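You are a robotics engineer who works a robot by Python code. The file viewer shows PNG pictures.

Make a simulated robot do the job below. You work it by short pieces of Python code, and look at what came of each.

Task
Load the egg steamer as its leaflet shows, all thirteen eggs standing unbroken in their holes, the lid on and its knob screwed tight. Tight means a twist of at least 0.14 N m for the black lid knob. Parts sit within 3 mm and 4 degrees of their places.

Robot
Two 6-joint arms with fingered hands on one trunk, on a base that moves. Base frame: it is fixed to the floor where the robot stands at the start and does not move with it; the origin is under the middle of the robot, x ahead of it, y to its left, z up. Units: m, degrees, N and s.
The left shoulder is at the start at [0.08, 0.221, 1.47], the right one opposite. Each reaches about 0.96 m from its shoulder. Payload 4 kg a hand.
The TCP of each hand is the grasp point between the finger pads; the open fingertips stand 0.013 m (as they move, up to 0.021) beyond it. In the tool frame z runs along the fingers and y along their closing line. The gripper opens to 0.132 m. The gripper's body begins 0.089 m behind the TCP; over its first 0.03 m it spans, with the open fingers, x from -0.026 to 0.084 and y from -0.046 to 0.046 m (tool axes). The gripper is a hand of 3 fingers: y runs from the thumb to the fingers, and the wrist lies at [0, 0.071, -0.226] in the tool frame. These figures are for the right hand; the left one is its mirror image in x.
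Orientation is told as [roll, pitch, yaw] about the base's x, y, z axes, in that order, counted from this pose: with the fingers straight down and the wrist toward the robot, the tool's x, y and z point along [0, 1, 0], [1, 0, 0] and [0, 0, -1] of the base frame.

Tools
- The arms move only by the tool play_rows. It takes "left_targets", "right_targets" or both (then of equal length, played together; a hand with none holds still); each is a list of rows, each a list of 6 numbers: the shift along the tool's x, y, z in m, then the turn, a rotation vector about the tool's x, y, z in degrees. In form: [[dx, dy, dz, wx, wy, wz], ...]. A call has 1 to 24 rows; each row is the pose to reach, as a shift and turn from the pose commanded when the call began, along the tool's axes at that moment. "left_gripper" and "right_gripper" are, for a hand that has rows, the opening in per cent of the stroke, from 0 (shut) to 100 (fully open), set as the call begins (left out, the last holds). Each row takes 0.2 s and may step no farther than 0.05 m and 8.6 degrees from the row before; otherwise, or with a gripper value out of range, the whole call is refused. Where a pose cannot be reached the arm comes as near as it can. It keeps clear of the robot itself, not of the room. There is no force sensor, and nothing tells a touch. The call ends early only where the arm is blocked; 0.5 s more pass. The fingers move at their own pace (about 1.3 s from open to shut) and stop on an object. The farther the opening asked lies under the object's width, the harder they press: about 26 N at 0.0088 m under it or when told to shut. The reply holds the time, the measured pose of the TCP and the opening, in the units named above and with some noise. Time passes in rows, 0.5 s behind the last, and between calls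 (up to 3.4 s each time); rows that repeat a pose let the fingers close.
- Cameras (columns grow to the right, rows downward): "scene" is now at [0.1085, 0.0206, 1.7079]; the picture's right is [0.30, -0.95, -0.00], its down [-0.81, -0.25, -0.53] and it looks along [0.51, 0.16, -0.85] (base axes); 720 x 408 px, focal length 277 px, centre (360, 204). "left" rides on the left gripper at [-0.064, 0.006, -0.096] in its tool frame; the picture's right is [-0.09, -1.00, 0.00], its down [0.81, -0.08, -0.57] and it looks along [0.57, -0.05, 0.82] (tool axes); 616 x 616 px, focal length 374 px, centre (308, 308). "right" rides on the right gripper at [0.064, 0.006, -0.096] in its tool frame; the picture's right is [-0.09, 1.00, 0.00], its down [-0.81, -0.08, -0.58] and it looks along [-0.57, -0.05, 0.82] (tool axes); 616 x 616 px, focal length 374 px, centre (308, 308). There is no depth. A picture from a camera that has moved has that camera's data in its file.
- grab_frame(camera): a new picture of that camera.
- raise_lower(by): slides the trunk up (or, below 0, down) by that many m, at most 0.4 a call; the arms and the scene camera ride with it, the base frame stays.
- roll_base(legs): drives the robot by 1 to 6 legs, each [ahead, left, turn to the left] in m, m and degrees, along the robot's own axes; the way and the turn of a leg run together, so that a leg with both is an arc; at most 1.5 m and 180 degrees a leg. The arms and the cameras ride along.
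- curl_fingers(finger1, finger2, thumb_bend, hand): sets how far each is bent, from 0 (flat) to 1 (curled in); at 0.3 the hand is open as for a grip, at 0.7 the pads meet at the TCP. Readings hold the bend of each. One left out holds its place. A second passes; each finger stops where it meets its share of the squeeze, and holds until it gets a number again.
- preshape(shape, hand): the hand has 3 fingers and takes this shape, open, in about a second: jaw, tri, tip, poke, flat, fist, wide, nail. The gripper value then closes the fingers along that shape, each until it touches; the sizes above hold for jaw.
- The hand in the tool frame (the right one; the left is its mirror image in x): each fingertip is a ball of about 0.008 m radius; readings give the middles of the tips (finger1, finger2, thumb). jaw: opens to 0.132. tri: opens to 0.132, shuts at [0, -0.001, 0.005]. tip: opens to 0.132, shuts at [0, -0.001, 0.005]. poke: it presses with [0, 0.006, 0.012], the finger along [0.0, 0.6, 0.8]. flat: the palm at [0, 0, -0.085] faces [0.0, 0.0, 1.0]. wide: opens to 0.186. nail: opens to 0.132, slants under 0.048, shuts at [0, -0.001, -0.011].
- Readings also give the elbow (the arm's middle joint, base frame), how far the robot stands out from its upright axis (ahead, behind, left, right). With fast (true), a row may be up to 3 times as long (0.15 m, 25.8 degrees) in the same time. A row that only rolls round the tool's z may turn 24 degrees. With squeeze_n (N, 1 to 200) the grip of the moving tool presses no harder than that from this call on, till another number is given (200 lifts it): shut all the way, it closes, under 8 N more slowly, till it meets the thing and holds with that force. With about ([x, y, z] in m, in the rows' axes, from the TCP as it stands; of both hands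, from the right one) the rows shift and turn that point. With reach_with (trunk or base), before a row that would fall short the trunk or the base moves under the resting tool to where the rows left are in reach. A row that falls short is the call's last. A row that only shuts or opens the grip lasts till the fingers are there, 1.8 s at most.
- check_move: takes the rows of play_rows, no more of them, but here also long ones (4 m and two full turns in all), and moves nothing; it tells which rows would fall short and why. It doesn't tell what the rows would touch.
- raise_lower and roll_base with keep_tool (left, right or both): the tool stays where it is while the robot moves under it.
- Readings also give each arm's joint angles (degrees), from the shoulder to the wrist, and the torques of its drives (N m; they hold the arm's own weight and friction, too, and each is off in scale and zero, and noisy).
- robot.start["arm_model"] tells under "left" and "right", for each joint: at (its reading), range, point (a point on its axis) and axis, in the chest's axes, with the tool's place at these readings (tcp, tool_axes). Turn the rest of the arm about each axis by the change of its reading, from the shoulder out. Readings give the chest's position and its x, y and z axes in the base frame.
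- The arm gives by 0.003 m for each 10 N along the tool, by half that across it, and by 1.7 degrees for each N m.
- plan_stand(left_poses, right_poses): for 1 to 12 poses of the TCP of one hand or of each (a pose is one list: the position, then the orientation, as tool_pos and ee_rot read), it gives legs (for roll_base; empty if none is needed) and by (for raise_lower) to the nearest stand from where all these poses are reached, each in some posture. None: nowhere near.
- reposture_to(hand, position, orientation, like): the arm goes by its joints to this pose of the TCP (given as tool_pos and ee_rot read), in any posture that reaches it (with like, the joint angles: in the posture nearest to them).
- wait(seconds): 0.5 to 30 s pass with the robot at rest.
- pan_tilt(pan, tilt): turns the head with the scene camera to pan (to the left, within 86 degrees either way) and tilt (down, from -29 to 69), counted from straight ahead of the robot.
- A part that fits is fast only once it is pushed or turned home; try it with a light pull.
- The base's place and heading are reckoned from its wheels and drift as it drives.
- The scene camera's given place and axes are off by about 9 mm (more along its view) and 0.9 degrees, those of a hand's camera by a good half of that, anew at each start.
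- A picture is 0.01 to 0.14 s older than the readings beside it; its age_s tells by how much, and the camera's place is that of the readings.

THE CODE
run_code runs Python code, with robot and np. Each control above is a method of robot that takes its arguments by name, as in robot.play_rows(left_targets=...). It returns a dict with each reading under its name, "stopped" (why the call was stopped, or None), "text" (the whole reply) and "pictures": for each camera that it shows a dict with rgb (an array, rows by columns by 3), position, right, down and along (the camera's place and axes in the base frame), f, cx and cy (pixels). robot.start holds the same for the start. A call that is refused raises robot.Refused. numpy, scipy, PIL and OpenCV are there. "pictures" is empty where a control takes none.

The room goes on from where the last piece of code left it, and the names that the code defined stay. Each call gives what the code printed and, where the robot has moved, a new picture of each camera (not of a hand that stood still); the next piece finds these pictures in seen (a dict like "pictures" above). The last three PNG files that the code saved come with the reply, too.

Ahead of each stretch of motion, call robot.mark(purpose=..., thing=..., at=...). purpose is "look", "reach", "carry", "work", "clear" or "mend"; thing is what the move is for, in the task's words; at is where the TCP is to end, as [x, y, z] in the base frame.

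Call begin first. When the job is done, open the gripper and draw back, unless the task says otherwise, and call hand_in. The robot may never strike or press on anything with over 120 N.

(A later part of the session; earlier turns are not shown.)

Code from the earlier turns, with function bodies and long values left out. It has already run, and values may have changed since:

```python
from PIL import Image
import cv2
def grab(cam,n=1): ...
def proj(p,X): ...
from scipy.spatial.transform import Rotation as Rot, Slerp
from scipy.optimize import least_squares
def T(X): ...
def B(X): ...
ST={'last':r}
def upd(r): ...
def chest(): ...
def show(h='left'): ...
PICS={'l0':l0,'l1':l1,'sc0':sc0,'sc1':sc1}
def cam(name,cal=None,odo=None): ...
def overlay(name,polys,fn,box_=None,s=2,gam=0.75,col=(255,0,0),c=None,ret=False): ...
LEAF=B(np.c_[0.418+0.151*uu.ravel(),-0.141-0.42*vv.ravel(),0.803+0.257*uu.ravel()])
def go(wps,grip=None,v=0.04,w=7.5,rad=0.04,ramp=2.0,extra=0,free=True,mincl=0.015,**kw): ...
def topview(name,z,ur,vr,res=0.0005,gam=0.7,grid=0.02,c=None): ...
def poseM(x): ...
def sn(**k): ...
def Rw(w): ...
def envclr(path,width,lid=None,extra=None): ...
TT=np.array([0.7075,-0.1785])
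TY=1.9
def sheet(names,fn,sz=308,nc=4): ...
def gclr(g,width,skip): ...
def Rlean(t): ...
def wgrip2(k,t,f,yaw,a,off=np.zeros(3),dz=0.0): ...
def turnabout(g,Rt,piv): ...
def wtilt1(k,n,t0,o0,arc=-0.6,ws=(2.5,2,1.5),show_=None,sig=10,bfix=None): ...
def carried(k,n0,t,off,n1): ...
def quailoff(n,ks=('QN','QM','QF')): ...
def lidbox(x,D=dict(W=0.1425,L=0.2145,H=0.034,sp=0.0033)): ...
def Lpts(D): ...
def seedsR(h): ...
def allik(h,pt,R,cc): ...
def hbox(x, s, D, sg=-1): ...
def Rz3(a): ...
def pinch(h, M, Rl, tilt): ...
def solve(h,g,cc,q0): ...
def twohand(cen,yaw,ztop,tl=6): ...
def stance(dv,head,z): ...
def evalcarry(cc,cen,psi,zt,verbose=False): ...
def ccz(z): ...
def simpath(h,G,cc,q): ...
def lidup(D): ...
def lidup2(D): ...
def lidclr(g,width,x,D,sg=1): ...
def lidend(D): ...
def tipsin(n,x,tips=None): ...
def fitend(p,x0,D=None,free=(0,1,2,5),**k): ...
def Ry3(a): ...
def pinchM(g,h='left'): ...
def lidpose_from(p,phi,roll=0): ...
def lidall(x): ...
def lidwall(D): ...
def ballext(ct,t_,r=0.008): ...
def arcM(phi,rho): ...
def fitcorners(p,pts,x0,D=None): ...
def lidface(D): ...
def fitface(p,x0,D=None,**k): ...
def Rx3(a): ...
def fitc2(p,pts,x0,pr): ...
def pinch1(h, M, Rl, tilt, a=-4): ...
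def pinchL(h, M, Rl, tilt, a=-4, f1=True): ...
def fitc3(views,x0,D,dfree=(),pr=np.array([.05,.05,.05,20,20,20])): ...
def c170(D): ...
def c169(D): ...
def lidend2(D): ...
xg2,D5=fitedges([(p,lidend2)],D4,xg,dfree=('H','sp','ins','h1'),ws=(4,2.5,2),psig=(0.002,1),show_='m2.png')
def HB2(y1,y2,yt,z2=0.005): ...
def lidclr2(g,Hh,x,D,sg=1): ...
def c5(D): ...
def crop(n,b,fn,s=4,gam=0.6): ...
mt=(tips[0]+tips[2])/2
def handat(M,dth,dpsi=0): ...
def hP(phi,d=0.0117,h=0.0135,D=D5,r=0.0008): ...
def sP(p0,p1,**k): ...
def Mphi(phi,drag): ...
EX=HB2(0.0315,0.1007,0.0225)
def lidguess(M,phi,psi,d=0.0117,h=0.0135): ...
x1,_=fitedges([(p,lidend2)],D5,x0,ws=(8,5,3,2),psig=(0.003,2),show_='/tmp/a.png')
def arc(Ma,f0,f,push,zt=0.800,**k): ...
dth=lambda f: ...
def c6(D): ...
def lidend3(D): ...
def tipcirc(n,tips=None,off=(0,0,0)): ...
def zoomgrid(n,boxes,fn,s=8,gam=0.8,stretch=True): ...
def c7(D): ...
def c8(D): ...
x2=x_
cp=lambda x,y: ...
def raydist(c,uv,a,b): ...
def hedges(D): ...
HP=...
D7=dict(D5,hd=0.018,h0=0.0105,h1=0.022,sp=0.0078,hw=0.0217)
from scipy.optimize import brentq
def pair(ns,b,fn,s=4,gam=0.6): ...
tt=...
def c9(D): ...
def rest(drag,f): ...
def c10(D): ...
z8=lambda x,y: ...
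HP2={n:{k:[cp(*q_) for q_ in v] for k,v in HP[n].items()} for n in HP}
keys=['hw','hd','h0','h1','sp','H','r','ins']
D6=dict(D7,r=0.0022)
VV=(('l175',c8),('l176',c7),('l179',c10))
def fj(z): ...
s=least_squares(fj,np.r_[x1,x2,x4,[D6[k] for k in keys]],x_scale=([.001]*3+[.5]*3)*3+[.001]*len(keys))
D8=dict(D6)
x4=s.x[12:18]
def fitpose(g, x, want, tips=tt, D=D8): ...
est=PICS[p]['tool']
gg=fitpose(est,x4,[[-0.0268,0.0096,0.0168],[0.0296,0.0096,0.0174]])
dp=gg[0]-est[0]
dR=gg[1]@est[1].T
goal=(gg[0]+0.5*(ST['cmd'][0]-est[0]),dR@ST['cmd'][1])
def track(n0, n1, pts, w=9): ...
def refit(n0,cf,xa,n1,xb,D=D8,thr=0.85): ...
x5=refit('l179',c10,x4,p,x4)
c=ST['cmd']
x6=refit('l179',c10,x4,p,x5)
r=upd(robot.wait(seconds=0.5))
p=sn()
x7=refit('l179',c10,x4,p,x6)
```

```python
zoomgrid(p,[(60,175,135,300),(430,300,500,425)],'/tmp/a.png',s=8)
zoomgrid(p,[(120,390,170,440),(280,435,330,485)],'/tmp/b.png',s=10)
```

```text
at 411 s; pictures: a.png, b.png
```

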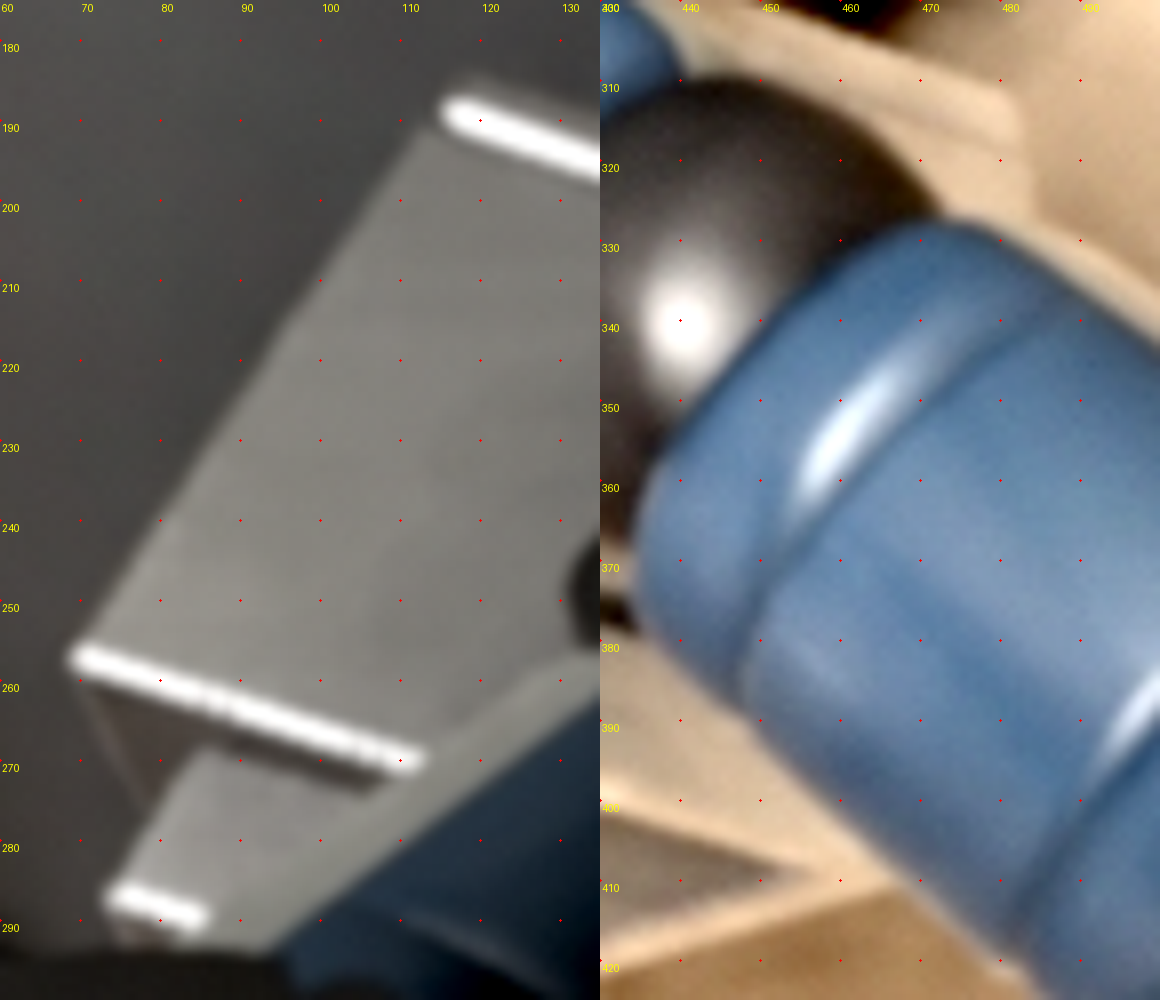

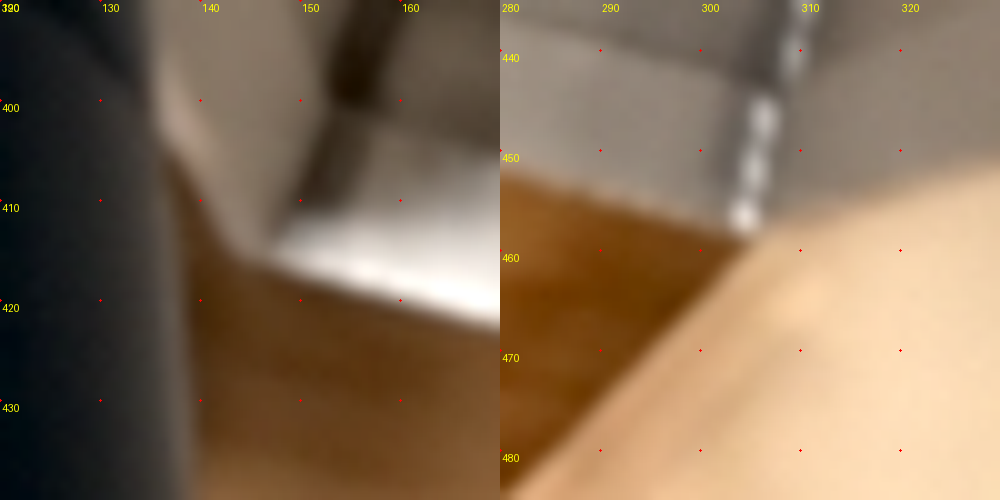

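```python
def c11(D):
    w,l,i,Hs,H=D['W']/2,D['L']/2,D['ins'],D['H']+D['sp'],D['H']
    return [((-w,l,0),(118,183.2)),((-w,l,H),(68.2,257.8)),((w,l,0),(482.2,312.3)),((-w+i,l-i,Hs),(72.4,288)),((w-i,-l+i,Hs),(306,459)),((-w+i,-l+i,Hs),(143.5,416))]
x7,_=fitc3([(p,c11)],x6,D8,pr=np.array([.02,.02,.02,5,5,5]))
tt=np.array([[-0.012,0.0280,0.0066],[0.0125,0.1007,-0.0107],[0.0,-0.0268,0.003]])
print(((tipsin(p,x7,tt)-[0,D8['L']/2,0])*1000).round(1)[[0,2]].tolist())
overlay(p,tipcirc(p,tt)+hbox(x7,1,D8,1)+lidall(x7)[:-12],'/tmp/a.png',box_=(30,150,510,480),s=2.6,gam=0.6)
mt=(tt[0]+tt[2])/2; at=tt[2]-tt[0]; at/=np.linalg.norm(at); G0=ST['cmd']; M0=T(G0[0]+G0[1]@mt); A0=T(G0[1]@at); o,R=poseM(x7)
print(M0,T(PICS[p]['tool'][0]+PICS[p]['tool'][1]@mt),A0,R[:,0],'foot',o+R@[0,-D8['L']/2,0])
```

```text
[ 0.877   0.0123  0.8179 10.2048 -0.9082 -0.6157] [ 0.3 -0.   0.4  0.4 -0.2 -0.1 -0.6 -0.1  1.2  0.3 -1.  -0.6 -0.  -0.   0.  -0.1 -0.2 -0.7]
[[-26.8, 10.7, 19.2], [29.3, 12.5, 18.4]]
[0.879  0.1254 0.8569] [0.8789 0.1253 0.8573] [0.9997 0.0204 0.0115] [ 0.9998 -0.0107  0.0159] foot [ 0.8762 -0.0927  0.799 ]
at 411 s; pictures: a.png
```

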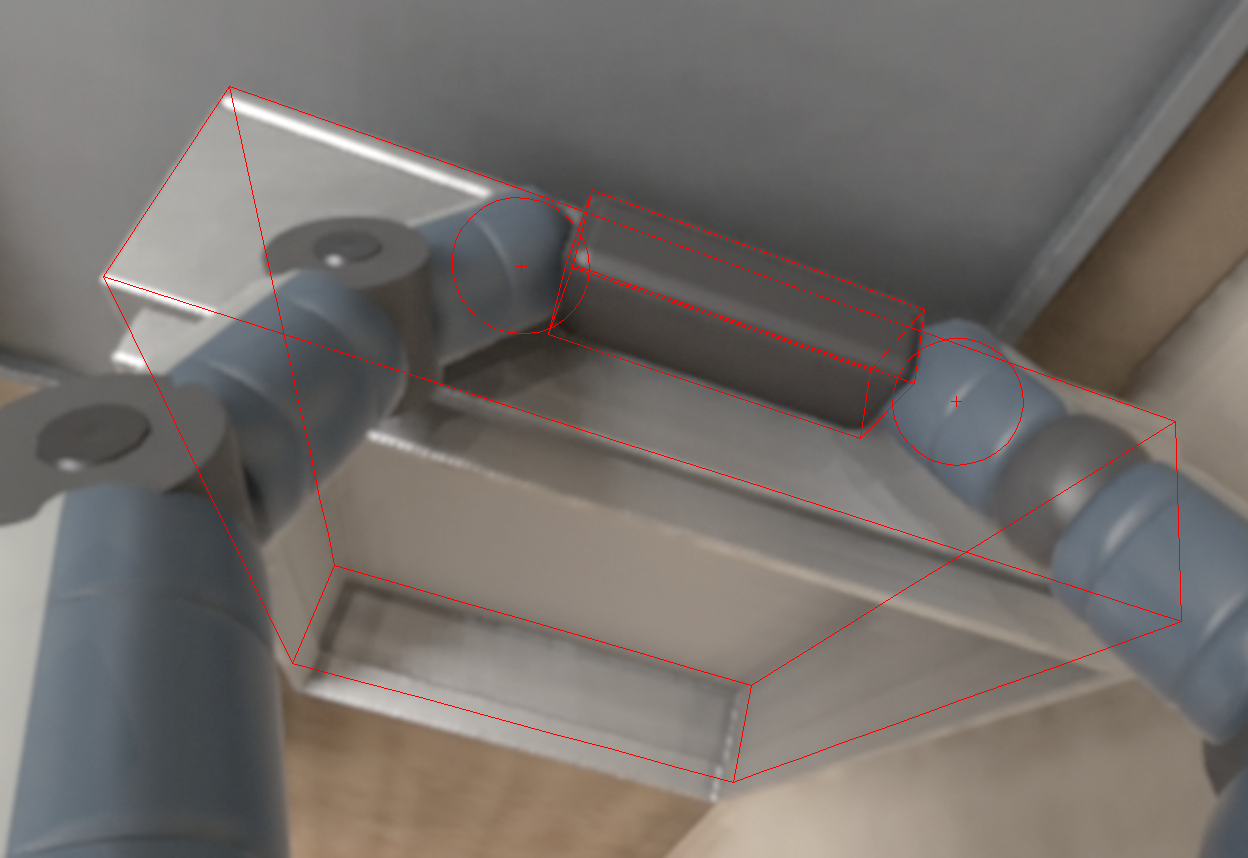

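```python
D9=dict(D8,hd=0.016,h0=0.010,h1=0.021); kk=dict(d=0.0095,h=0.016,D=D9)
f0=brentq(lambda f:0.8+hP(f,**kk)-M0[2],3,30); print(f0)
PS=0.5; ev=Rz3(PS)@[0,1,0]
dth=lambda f: np.interp(f,[f0,33,90],[0,33-f0,2.0])
W5=[handat(arc(M0,f0,f,0,**kk),dth(f)) for f in np.linspace(f0,60,18)[1:]]
W6=[handat(arc(M0,f0,f,0,**kk),dth(f)) for f in np.linspace(60,90,11)[1:]]
S=simpath('left',W5+W6,chest(),np.array(ST['last']['left_joint angles'])); print(S[[0,8,16,-1]].round(2)); envclr(W5+W6,0.04,extra=EX)
robot.mark(purpose='mend',thing='lid',at=[float(a) for a in W5[-1][0]])
r=go(W5,v=0.016,w=3.8,rad=0.005,free=False); print(r['left_width'],r['left_bend'])
p=sn(); print(p)
x0=lidguess(T(PICS[p]['tool'][0]+PICS[p]['tool'][1]@mt),60,0.5,d=0.0125,h=0.017)
overlay(p,tipcirc(p,tt)+hbox(x0,1,D8,1)+lidall(x0)[:-12],'/tmp/a.png',box_=(30,130,510,440),s=2.6,gam=0.6)
pair(['l176',p],(170,205,450,345),'/tmp/b.png',4.5)
```

```text
10.644379842286098
[[  21.38   33.68    0.     58.22    2.33  -55.86 -162.71    0.      0.26]
 [   9.98   36.87    0.     65.83  -20.69  -70.11 -154.95    0.      0.19]
 [   6.32   40.72    0.     70.06  -15.08  -77.51 -151.19    0.      0.18]
 [  -0.36   46.42    0.     64.    -10.39  -75.69 -140.59    0.      0.16]]
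  clear mm {'steamer': (89.1, 13), 'eggs': (96.7, 18), 'wall': (26.8, 26), 'shelf': (116.6, 25), 'table': (52.4, 0), 'leaflet': (212.9, 25)}
rows 15 err 0.0 leaflet clear 0.184 jump 5 qend [   6.   41.    0.   70.  -15.  -78. -151.] min [   6.   34.    0.   57.  -21.  -78. -164.] max [  22.   41.    0.   70.    5.  -54. -151.]
t 415.0 TCP(table) [ 0.8815 -0.001   1.0156] rpy(table) [   3.    -3.6 -166.8] w 0.0414 q [6.7, 39.5, 0.0, 71.9, -14.6, -77.7, -151.6] chest z 1.4229
  meas-cmd mm [-0.8 -0.6  1. ] deg [-0.19 -0.13 -0.08] tips [[-0.0121, 0.0295, 0.0071], [0.0125, 0.1007, -0.0107], [-0.0008, -0.0255, 0.0009]] tq [-0.62, 20.0, -0.4, 7.22, 0.04, 0.58, 0.01]
0.0414 [0.57, 0.04, 0.56]
l183
at 415 s; pictures: scene, left, a.png, b.png
```

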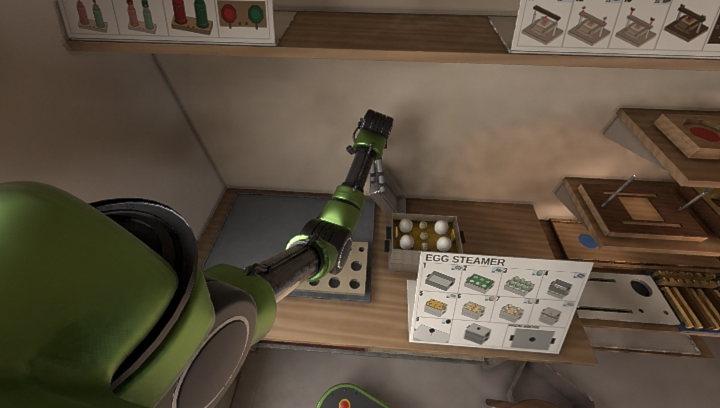

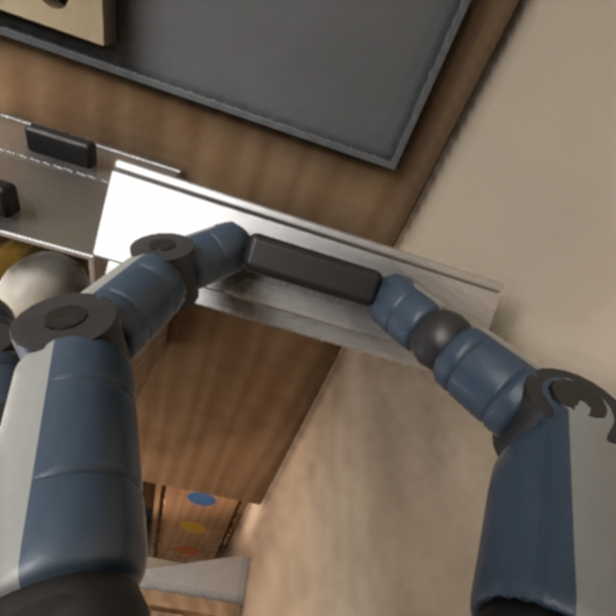

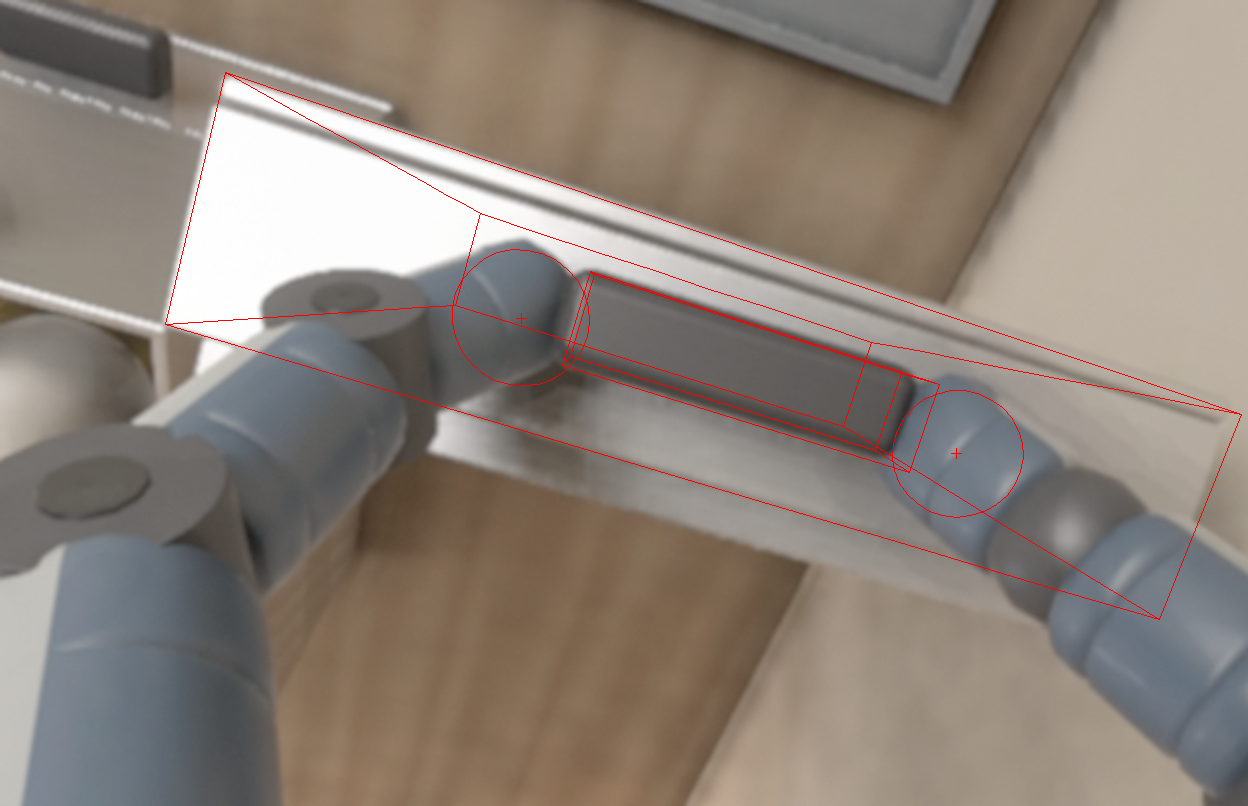

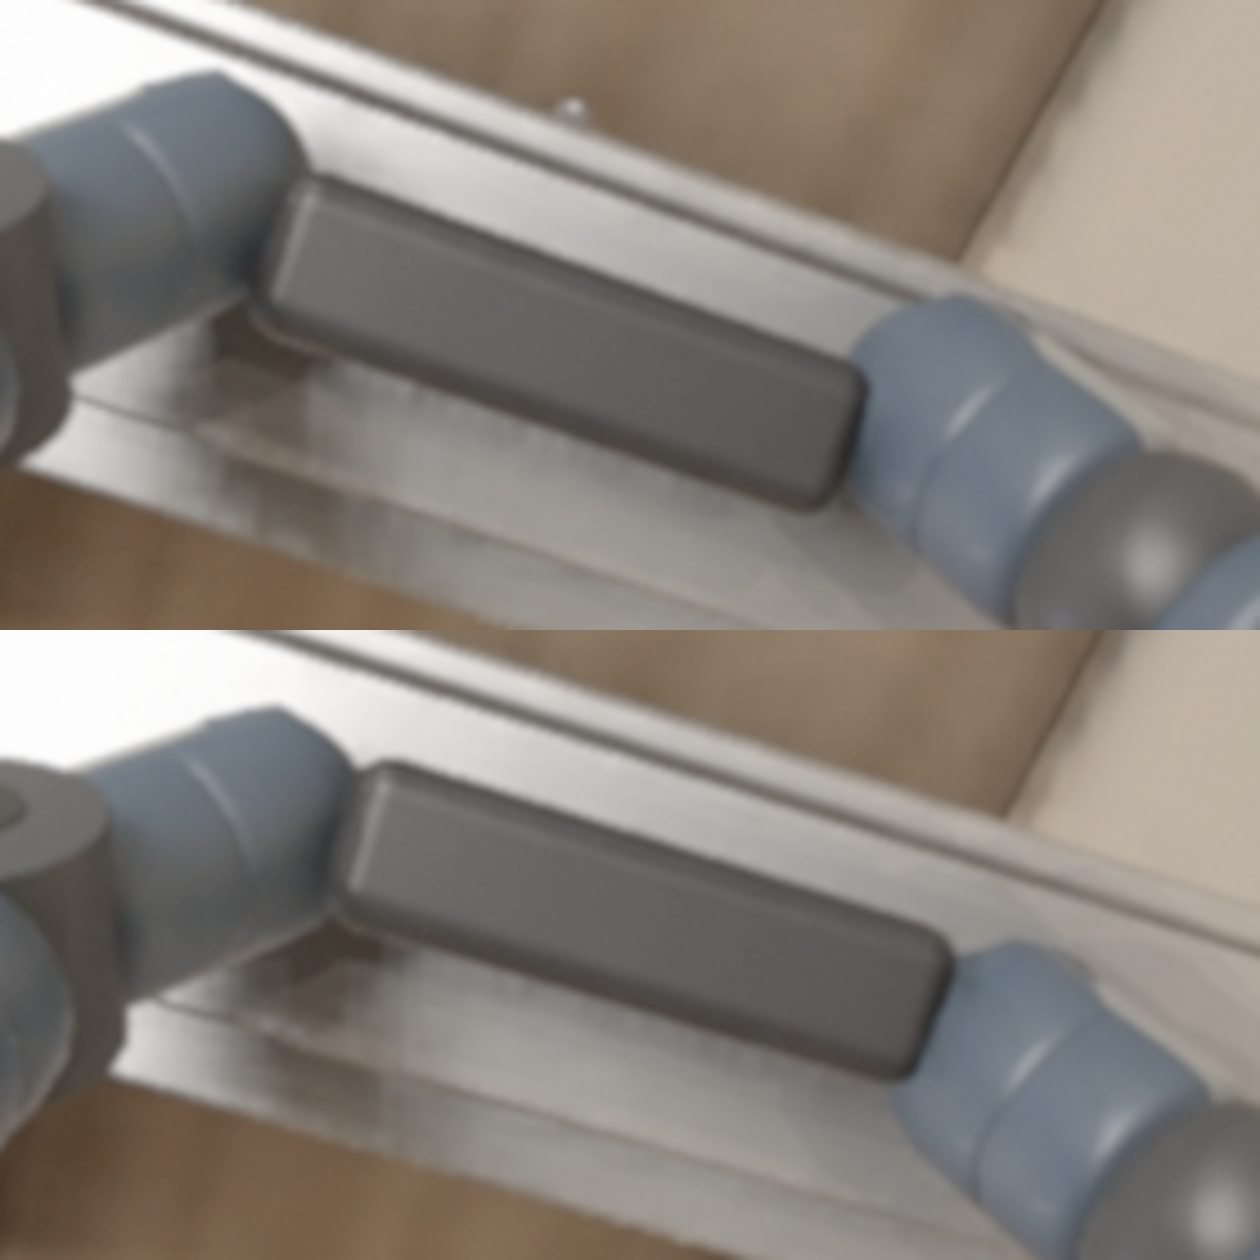

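```python
def c12(D):
    w,l,i,Hs,H=D['W']/2,D['L']/2,D['ins'],D['H']+D['sp'],D['H']
    return [((-w,l,0),(116.3,158.2)),((w,l,0),(501.8,285)),((-w,l,H),(92.3,255))]
zoomgrid(p,[(80,145,135,275),(470,270,515,340)],'/tmp/a.png',s=8)
x8,_=fitc3([(p,c12)],x0,D8,pr=np.array([.01,.01,.01,1,2,2])); print(((tipsin(p,x8,tt)-[0,D8['L']/2,0])*1000).round(1)[[0,2]].tolist())
PICS['scH']=grab('scene',4)
Image.fromarray(topview('scH',0.8237,(0.48,0.80),(-0.08,0.42),res=0.0005)).save('/tmp/b.png')
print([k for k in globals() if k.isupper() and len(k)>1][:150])
sheet(['l%d'%i for i in range(120,136)],'/tmp/c.png')
```

```text
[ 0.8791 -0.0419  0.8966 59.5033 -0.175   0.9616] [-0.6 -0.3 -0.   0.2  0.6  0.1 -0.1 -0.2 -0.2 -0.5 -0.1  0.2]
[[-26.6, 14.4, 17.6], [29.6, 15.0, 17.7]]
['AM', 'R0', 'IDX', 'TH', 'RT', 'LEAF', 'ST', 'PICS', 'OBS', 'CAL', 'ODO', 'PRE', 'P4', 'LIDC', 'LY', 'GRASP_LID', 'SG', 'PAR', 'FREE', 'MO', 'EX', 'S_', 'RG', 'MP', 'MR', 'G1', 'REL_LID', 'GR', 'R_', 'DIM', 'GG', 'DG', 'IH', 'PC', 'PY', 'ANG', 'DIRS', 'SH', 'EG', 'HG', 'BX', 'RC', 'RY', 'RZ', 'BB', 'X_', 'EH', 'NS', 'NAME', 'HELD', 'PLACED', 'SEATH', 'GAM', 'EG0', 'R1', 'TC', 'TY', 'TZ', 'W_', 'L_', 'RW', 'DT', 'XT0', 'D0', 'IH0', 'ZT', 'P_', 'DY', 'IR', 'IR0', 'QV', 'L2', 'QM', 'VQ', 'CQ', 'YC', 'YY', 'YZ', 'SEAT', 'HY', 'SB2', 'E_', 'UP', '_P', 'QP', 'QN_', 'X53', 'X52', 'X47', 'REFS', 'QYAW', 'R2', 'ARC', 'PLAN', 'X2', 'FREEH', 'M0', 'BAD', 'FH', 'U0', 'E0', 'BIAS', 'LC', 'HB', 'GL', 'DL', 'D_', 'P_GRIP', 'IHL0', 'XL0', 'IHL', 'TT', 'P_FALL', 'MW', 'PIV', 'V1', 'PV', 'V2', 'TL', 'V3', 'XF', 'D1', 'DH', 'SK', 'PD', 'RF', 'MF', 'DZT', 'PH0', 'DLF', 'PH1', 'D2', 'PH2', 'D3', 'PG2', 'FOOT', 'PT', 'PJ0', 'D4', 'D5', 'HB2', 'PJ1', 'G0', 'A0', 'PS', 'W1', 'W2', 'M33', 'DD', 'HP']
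at 415 s; pictures: a.png, b.png, c.png
```

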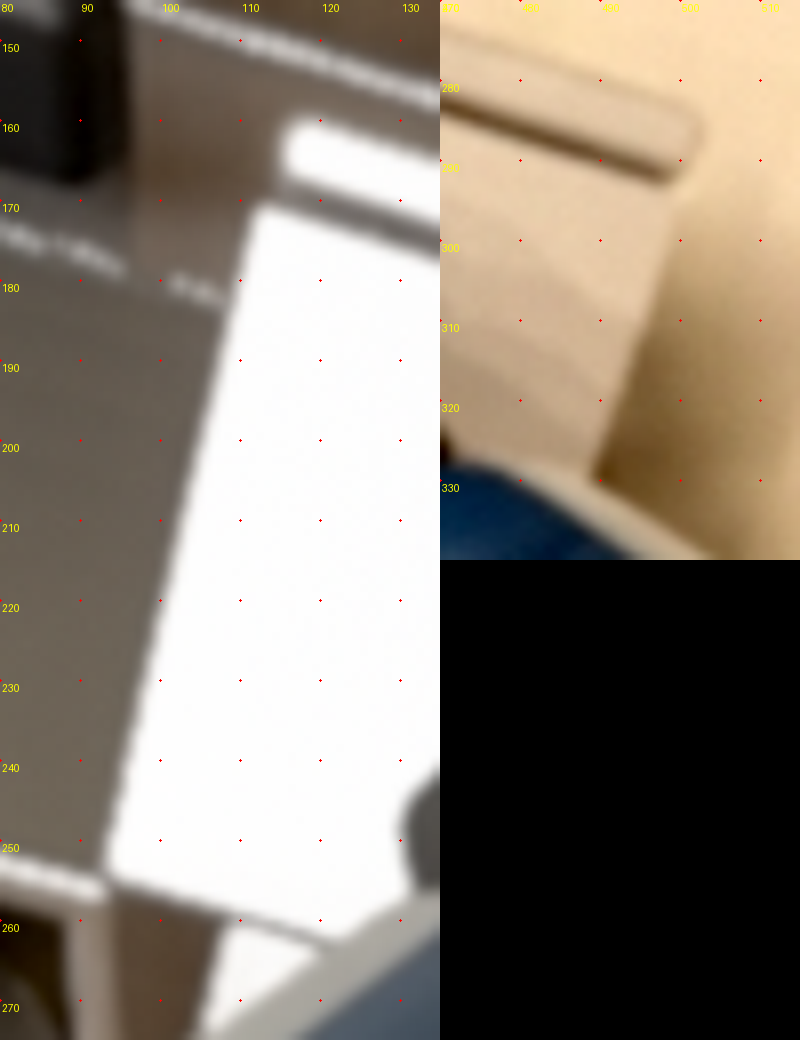

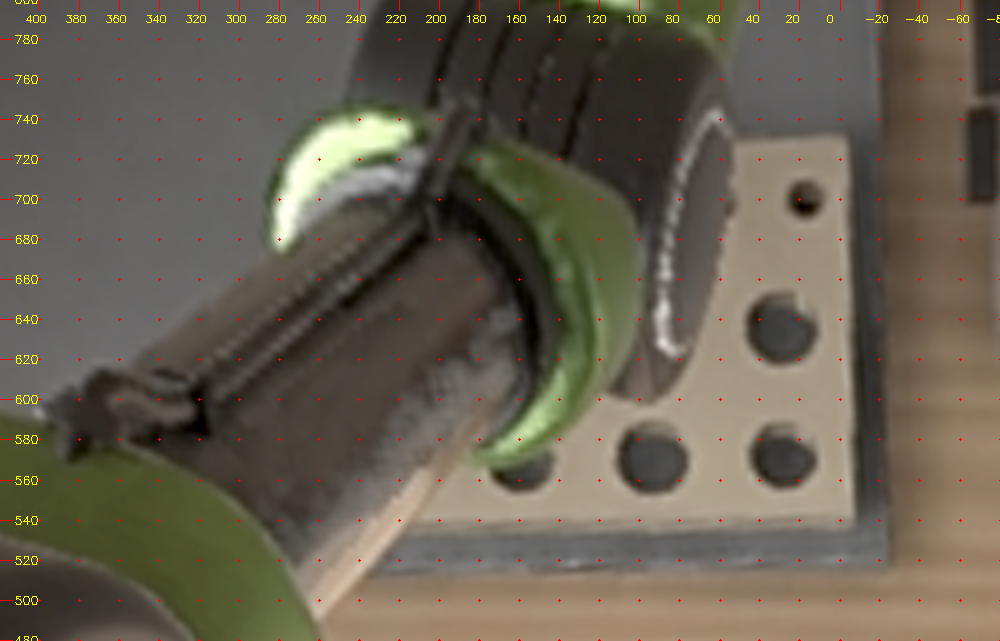

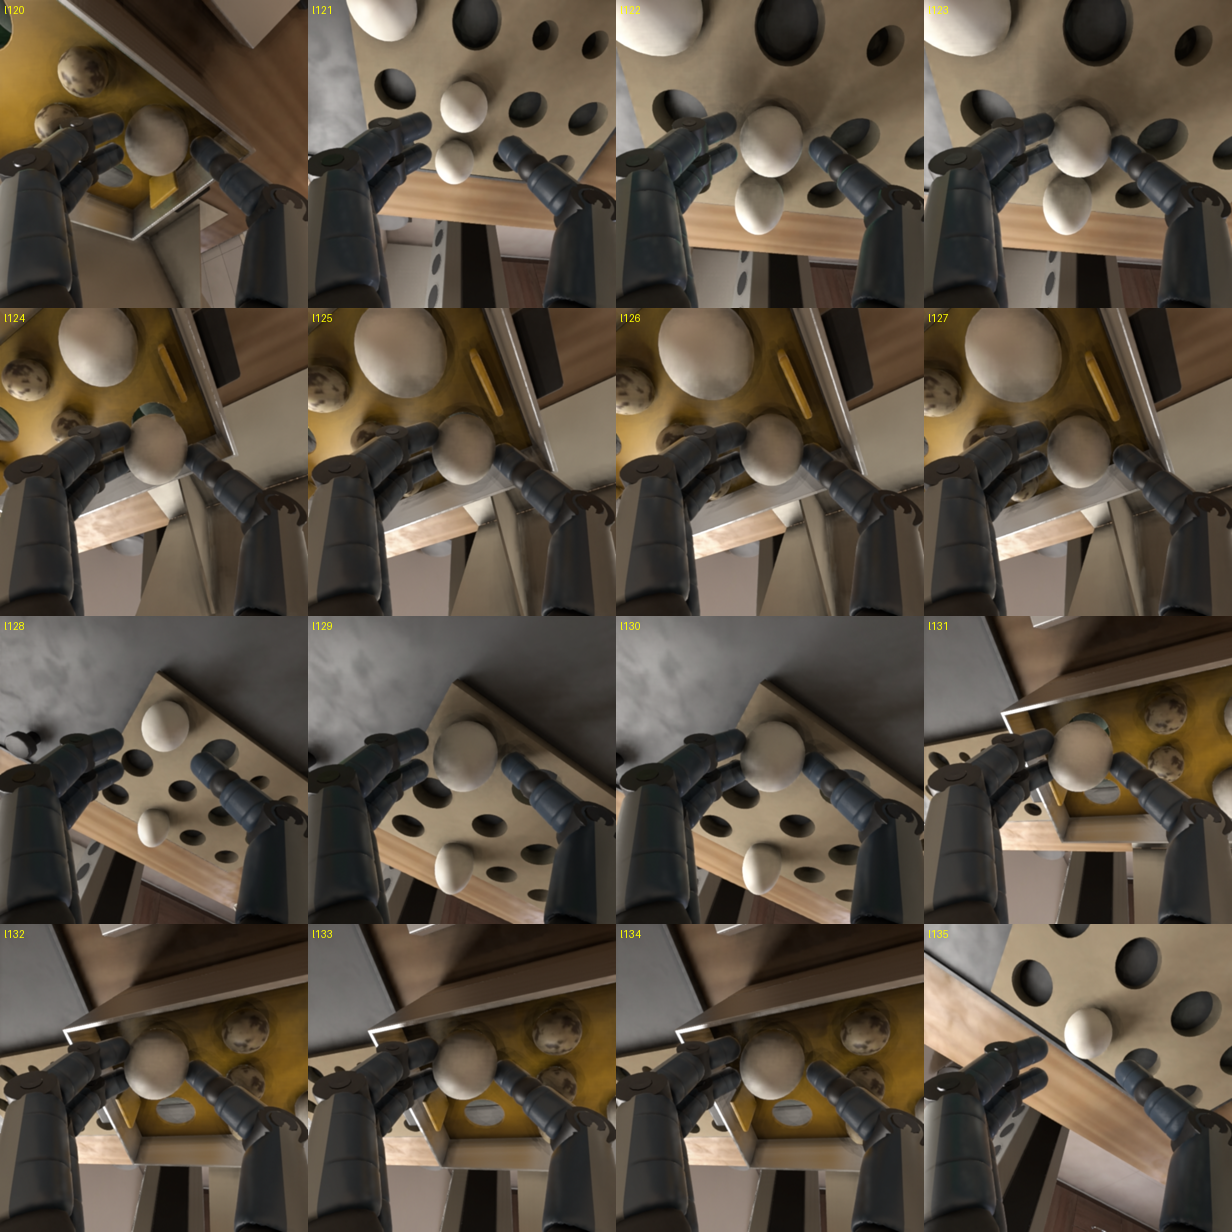

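```python
a=topview('l135',0.8237,(0.48,0.78),(-0.03,0.31),res=0.0005); b=topview('l128',0.8237,(0.48,0.78),(-0.03,0.44),res=0.0005)
Image.fromarray(np.vstack([np.pad(a,((0,0),(b.shape[1]-a.shape[1],0),(0,0))),b])).save('/tmp/a.png')
def twoL(cen,yaw,ztop,tl=10,fl=True,fr=True,d=0.0095):
    Rl=Rz3(yaw); o=np.r_[cen,ztop-0.0155]; pd=D9['L']/2+d
    return pinchL('left',o+Rl@[0,pd,0],Rl,tl,f1=fl),pinchL('right',o-Rl@[0,pd,0],Rl,-tl,f1=fr)
def evalc(cc,cen,psi,zt,verbose=False,**k):
    qs={'left':[0,20,0,90,-10,-70,-160],'right':[0,30,0,70,20,-70,160]}; W={h:dict(e=0,j7=0,j4=99,j6=0,cl=9) for h in qs}
    poses=[(cen,psi,zt),(cen,psi,0.93)]+[(np.array(cen)*(1-s)+TT*s,psi*(1-s)+TY*s,1.012) for s in (0.1,0.4,0.7,1)]+[(TT,TY,0.975)]
    for c_,y_,z_ in poses:
        for h,g in zip(('left','right'),twoL(c_,y_,z_,**k)):
            q,e,cl=solve(h,g,cc,qs[h]); qs[h]=q; w=W[h]; w['e']=max(w['e'],e); w['j7']=max(w['j7'],abs(q[6])); w['j4']=min(w['j4'],q[3]); w['j6']=max(w['j6'],abs(q[5])); w['cl']=min(w['cl'],cl)
            if verbose: print(h,np.round(c_,3),round(y_),z_,q.round(0),round(e,1),round(cl,3))
    return {h:{k:round(float(v),3 if k=='cl' else 0) for k,v in w.items()} for h,w in W.items()}
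for cen,psi in (((0.64,0.15),40),((0.65,0.14),35),((0.66,0.13),35),((0.645,0.13),30)):
    for fr in (True,False): print(cen,psi,fr,evalc(ccz(1.35),np.array(cen),psi,0.8637,fr=fr))
```

```text
(0.64, 0.15) 40 True {'left': {'e': 0.0, 'j7': 148.0, 'j4': 99.0, 'j6': 112.0, 'cl': 0.107}, 'right': {'e': 16.0, 'j7': 172.0, 'j4': 21.0, 'j6': 85.0, 'cl': 0.034}}
(0.64, 0.15) 40 False {'left': {'e': 0.0, 'j7': 148.0, 'j4': 99.0, 'j6': 112.0, 'cl': 0.107}, 'right': {'e': 3.0, 'j7': 165.0, 'j4': 12.0, 'j6': 86.0, 'cl': 0.034}}
(0.65, 0.14) 35 True {'left': {'e': 0.0, 'j7': 150.0, 'j4': 99.0, 'j6': 111.0, 'cl': 0.107}, 'right': {'e': 25.0, 'j7': 172.0, 'j4': 2.0, 'j6': 66.0, 'cl': 0.071}}
(0.65, 0.14) 35 False {'left': {'e': 0.0, 'j7': 150.0, 'j4': 99.0, 'j6': 111.0, 'cl': 0.107}, 'right': {'e': 1.0, 'j7': 165.0, 'j4': 12.0, 'j6': 86.0, 'cl': 0.034}}
(0.66, 0.13) 35 True {'left': {'e': 0.0, 'j7': 149.0, 'j4': 99.0, 'j6': 111.0, 'cl': 0.107}, 'right': {'e': 25.0, 'j7': 172.0, 'j4': 2.0, 'j6': 66.0, 'cl': 0.066}}
(0.66, 0.13) 35 False {'left': {'e': 0.0, 'j7': 149.0, 'j4': 99.0, 'j6': 111.0, 'cl': 0.107}, 'right': {'e': 2.0, 'j7': 165.0, 'j4': 12.0, 'j6': 86.0, 'cl': 0.033}}
(0.645, 0.13) 30 True {'left': {'e': 0.0, 'j7': 153.0, 'j4': 99.0, 'j6': 110.0, 'cl': 0.107}, 'right': {'e': 16.0, 'j7': 172.0, 'j4': 33.0, 'j6': 85.0, 'cl': 0.027}}
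(0.645, 0.13) 30 False {'left': {'e': 0.0, 'j7': 153.0, 'j4': 99.0, 'j6': 110.0, 'cl': 0.107}, 'right': {'e': 0.0, 'j7': 165.0, 'j4': 39.0, 'j6': 86.0, 'cl': 0.012}}
at 415 s; pictures: a.png
```

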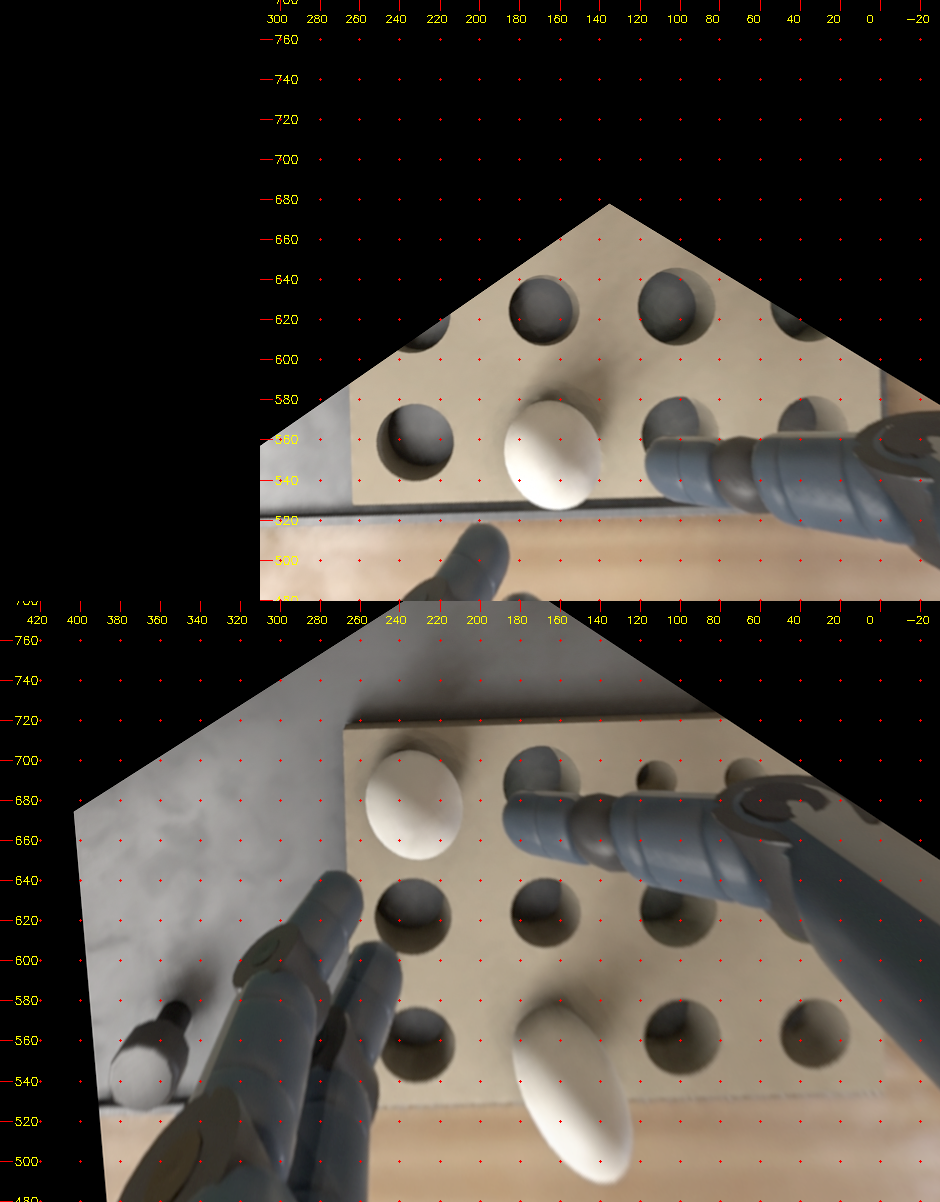

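```python
for cen,psi in (((0.64,0.15),40),((0.625,0.15),35),((0.625,0.13),35),((0.625,0.13),25),((0.61,0.15),35),((0.61,0.14),45),((0.625,0.165),28)):
    out=[]
    for cz in (1.27,1.31,1.35):
        gl,gr=twoL(np.array(cen),psi,0.8637,tl=8,fr=False)
        ql,el,cl=solve('left',gl,ccz(cz),[0,20,0,90,-10,-70,-160]); qr,er,cr=solve('right',gr,ccz(cz),[0,30,0,70,20,-70,160])
        out.append('z%.2f L j6 %d j7 %d e%.0f| R j4 %d j7 %d e%.0f cl %.3f'%(cz,ql[5],ql[6],el,qr[3],qr[6],er,cr))
    print(cen,psi); print('   '+'\n   '.join(out))
print(T(LEAF).min(0),T(LEAF).max(0))
```

```text
(0.64, 0.15) 40
   z1.27 L j6 -99 j7 -145 e0| R j4 36 j7 146 e0 cl 0.029
   z1.31 L j6 -91 j7 -142 e0| R j4 25 j7 141 e0 cl 0.036
   z1.35 L j6 -84 j7 -140 e0| R j4 12 j7 134 e2 cl 0.052
(0.625, 0.15) 35
   z1.27 L j6 -97 j7 -150 e0| R j4 52 j7 155 e0 cl 0.028
   z1.31 L j6 -89 j7 -148 e0| R j4 46 j7 152 e0 cl 0.032
   z1.35 L j6 -82 j7 -147 e0| R j4 37 j7 148 e0 cl 0.036
(0.625, 0.13) 35
   z1.27 L j6 -98 j7 -147 e0| R j4 55 j7 154 e0 cl 0.013
   z1.31 L j6 -90 j7 -145 e0| R j4 50 j7 151 e0 cl 0.017
   z1.35 L j6 -83 j7 -143 e0| R j4 42 j7 148 e0 cl 0.021
(0.625, 0.13) 25
   z1.27 L j6 -96 j7 -157 e0| R j4 66 j7 165 e0 cl 0.015
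   z1.31 L j6 -88 j7 -156 e0| R j4 62 j7 163 e0 cl 0.018
   z1.35 L j6 -81 j7 -155 e0| R j4 56 j7 161 e0 cl 0.021
(0.61, 0.15) 35
   z1.27 L j6 -97 j7 -151 e0| R j4 58 j7 156 e0 cl 0.031
   z1.31 L j6 -89 j7 -149 e0| R j4 53 j7 154 e0 cl 0.035
   z1.35 L j6 -81 j7 -147 e0| R j4 45 j7 151 e0 cl 0.038
(0.61, 0.14) 45
   z1.27 L j6 -100 j7 -139 e0| R j4 46 j7 144 e0 cl 0.028
   z1.31 L j6 -92 j7 -135 e0| R j4 39 j7 140 e0 cl 0.032
   z1.35 L j6 -85 j7 -133 e0| R j4 27 j7 135 e0 cl 0.040
(0.625, 0.165) 28
   z1.27 L j6 -96 j7 -159 e0| R j4 59 j7 164 e0 cl 0.038
   z1.31 L j6 -88 j7 -158 e0| R j4 53 j7 162 e0 cl 0.043
   z1.35 L j6 -81 j7 -157 e0| R j4 46 j7 159 e0 cl 0.047
[ 0.418 -0.561  0.803] [ 0.569 -0.141  1.06 ]
at 415 s; pictures: none, as the robot has not moved
```

```python
W6=[handat(arc(M0,f0,f,np.interp(f,[60,68,76,90],[0,0.0012,0.0028,0.0028]),**kk),dth(f)) for f in np.linspace(60,90,11)[1:]]
print([T(g[0]+g[1]@mt).round(4).tolist() for g in W6])
robot.mark(purpose='mend',thing='lid',at=[float(a) for a in W6[-1][0]])
r=go(W6,v=0.015,w=3.8,rad=0.005,free=False); print(r['left_width'],r['left_bend'])
p=sn(); print(p)
x0=lidguess(T(PICS[p]['tool'][0]+PICS[p]['tool'][1]@mt),89.9,0.5,d=0.0125,h=0.017)
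overlay(p,tipcirc(p,tt)+hbox(x0,1,D8,1)+lidall(x0)[:-12],'/tmp/a.png',s=2,gam=0.6)
crop(p,(170,190,450,370),'/tmp/b.png',4.5)
```

```text
[[0.8802, -0.0064, 1.0148], [0.8803, -0.018, 1.0195], [0.8804, -0.0298, 1.0235], [0.8805, -0.0418, 1.0269], [0.8806, -0.0539, 1.0295], [0.8807, -0.066, 1.0319], [0.8808, -0.0782, 1.0339], [0.8809, -0.0905, 1.0353], [0.881, -0.1028, 1.0359], [0.8811, -0.1152, 1.036]]
rows 11 err 0.0 leaflet clear 0.157 jump 1 qend [  -0.   46.    0.   64.  -10.  -76. -141.] min [  -0.   41.    0.   64.  -15.  -78. -151.] max [   6.   46.    0.   71.  -10.  -76. -141.]
t 417.7 TCP(table) [ 0.8862 -0.1193  1.0529] rpy(table) [  13.7   -4.  -167.6] w 0.0406 q [-0.2, 45.0, 0.0, 66.9, -11.0, -75.3, -140.7] chest z 1.4225
  meas-cmd mm [ 2.8  0.3 10.9] deg [ 0.02 -1.89  0.14] tips [[-0.0121, 0.0295, 0.0071], [0.0125, 0.1007, -0.0107], [0.0003, -0.025, 0.0079]] tq [-2.62, 8.71, -0.36, -1.56, 0.72, -1.93, -0.18]
0.0406 [0.57, 0.04, 0.64]
l184
at 418 s; pictures: scene, left, a.png, b.png
```

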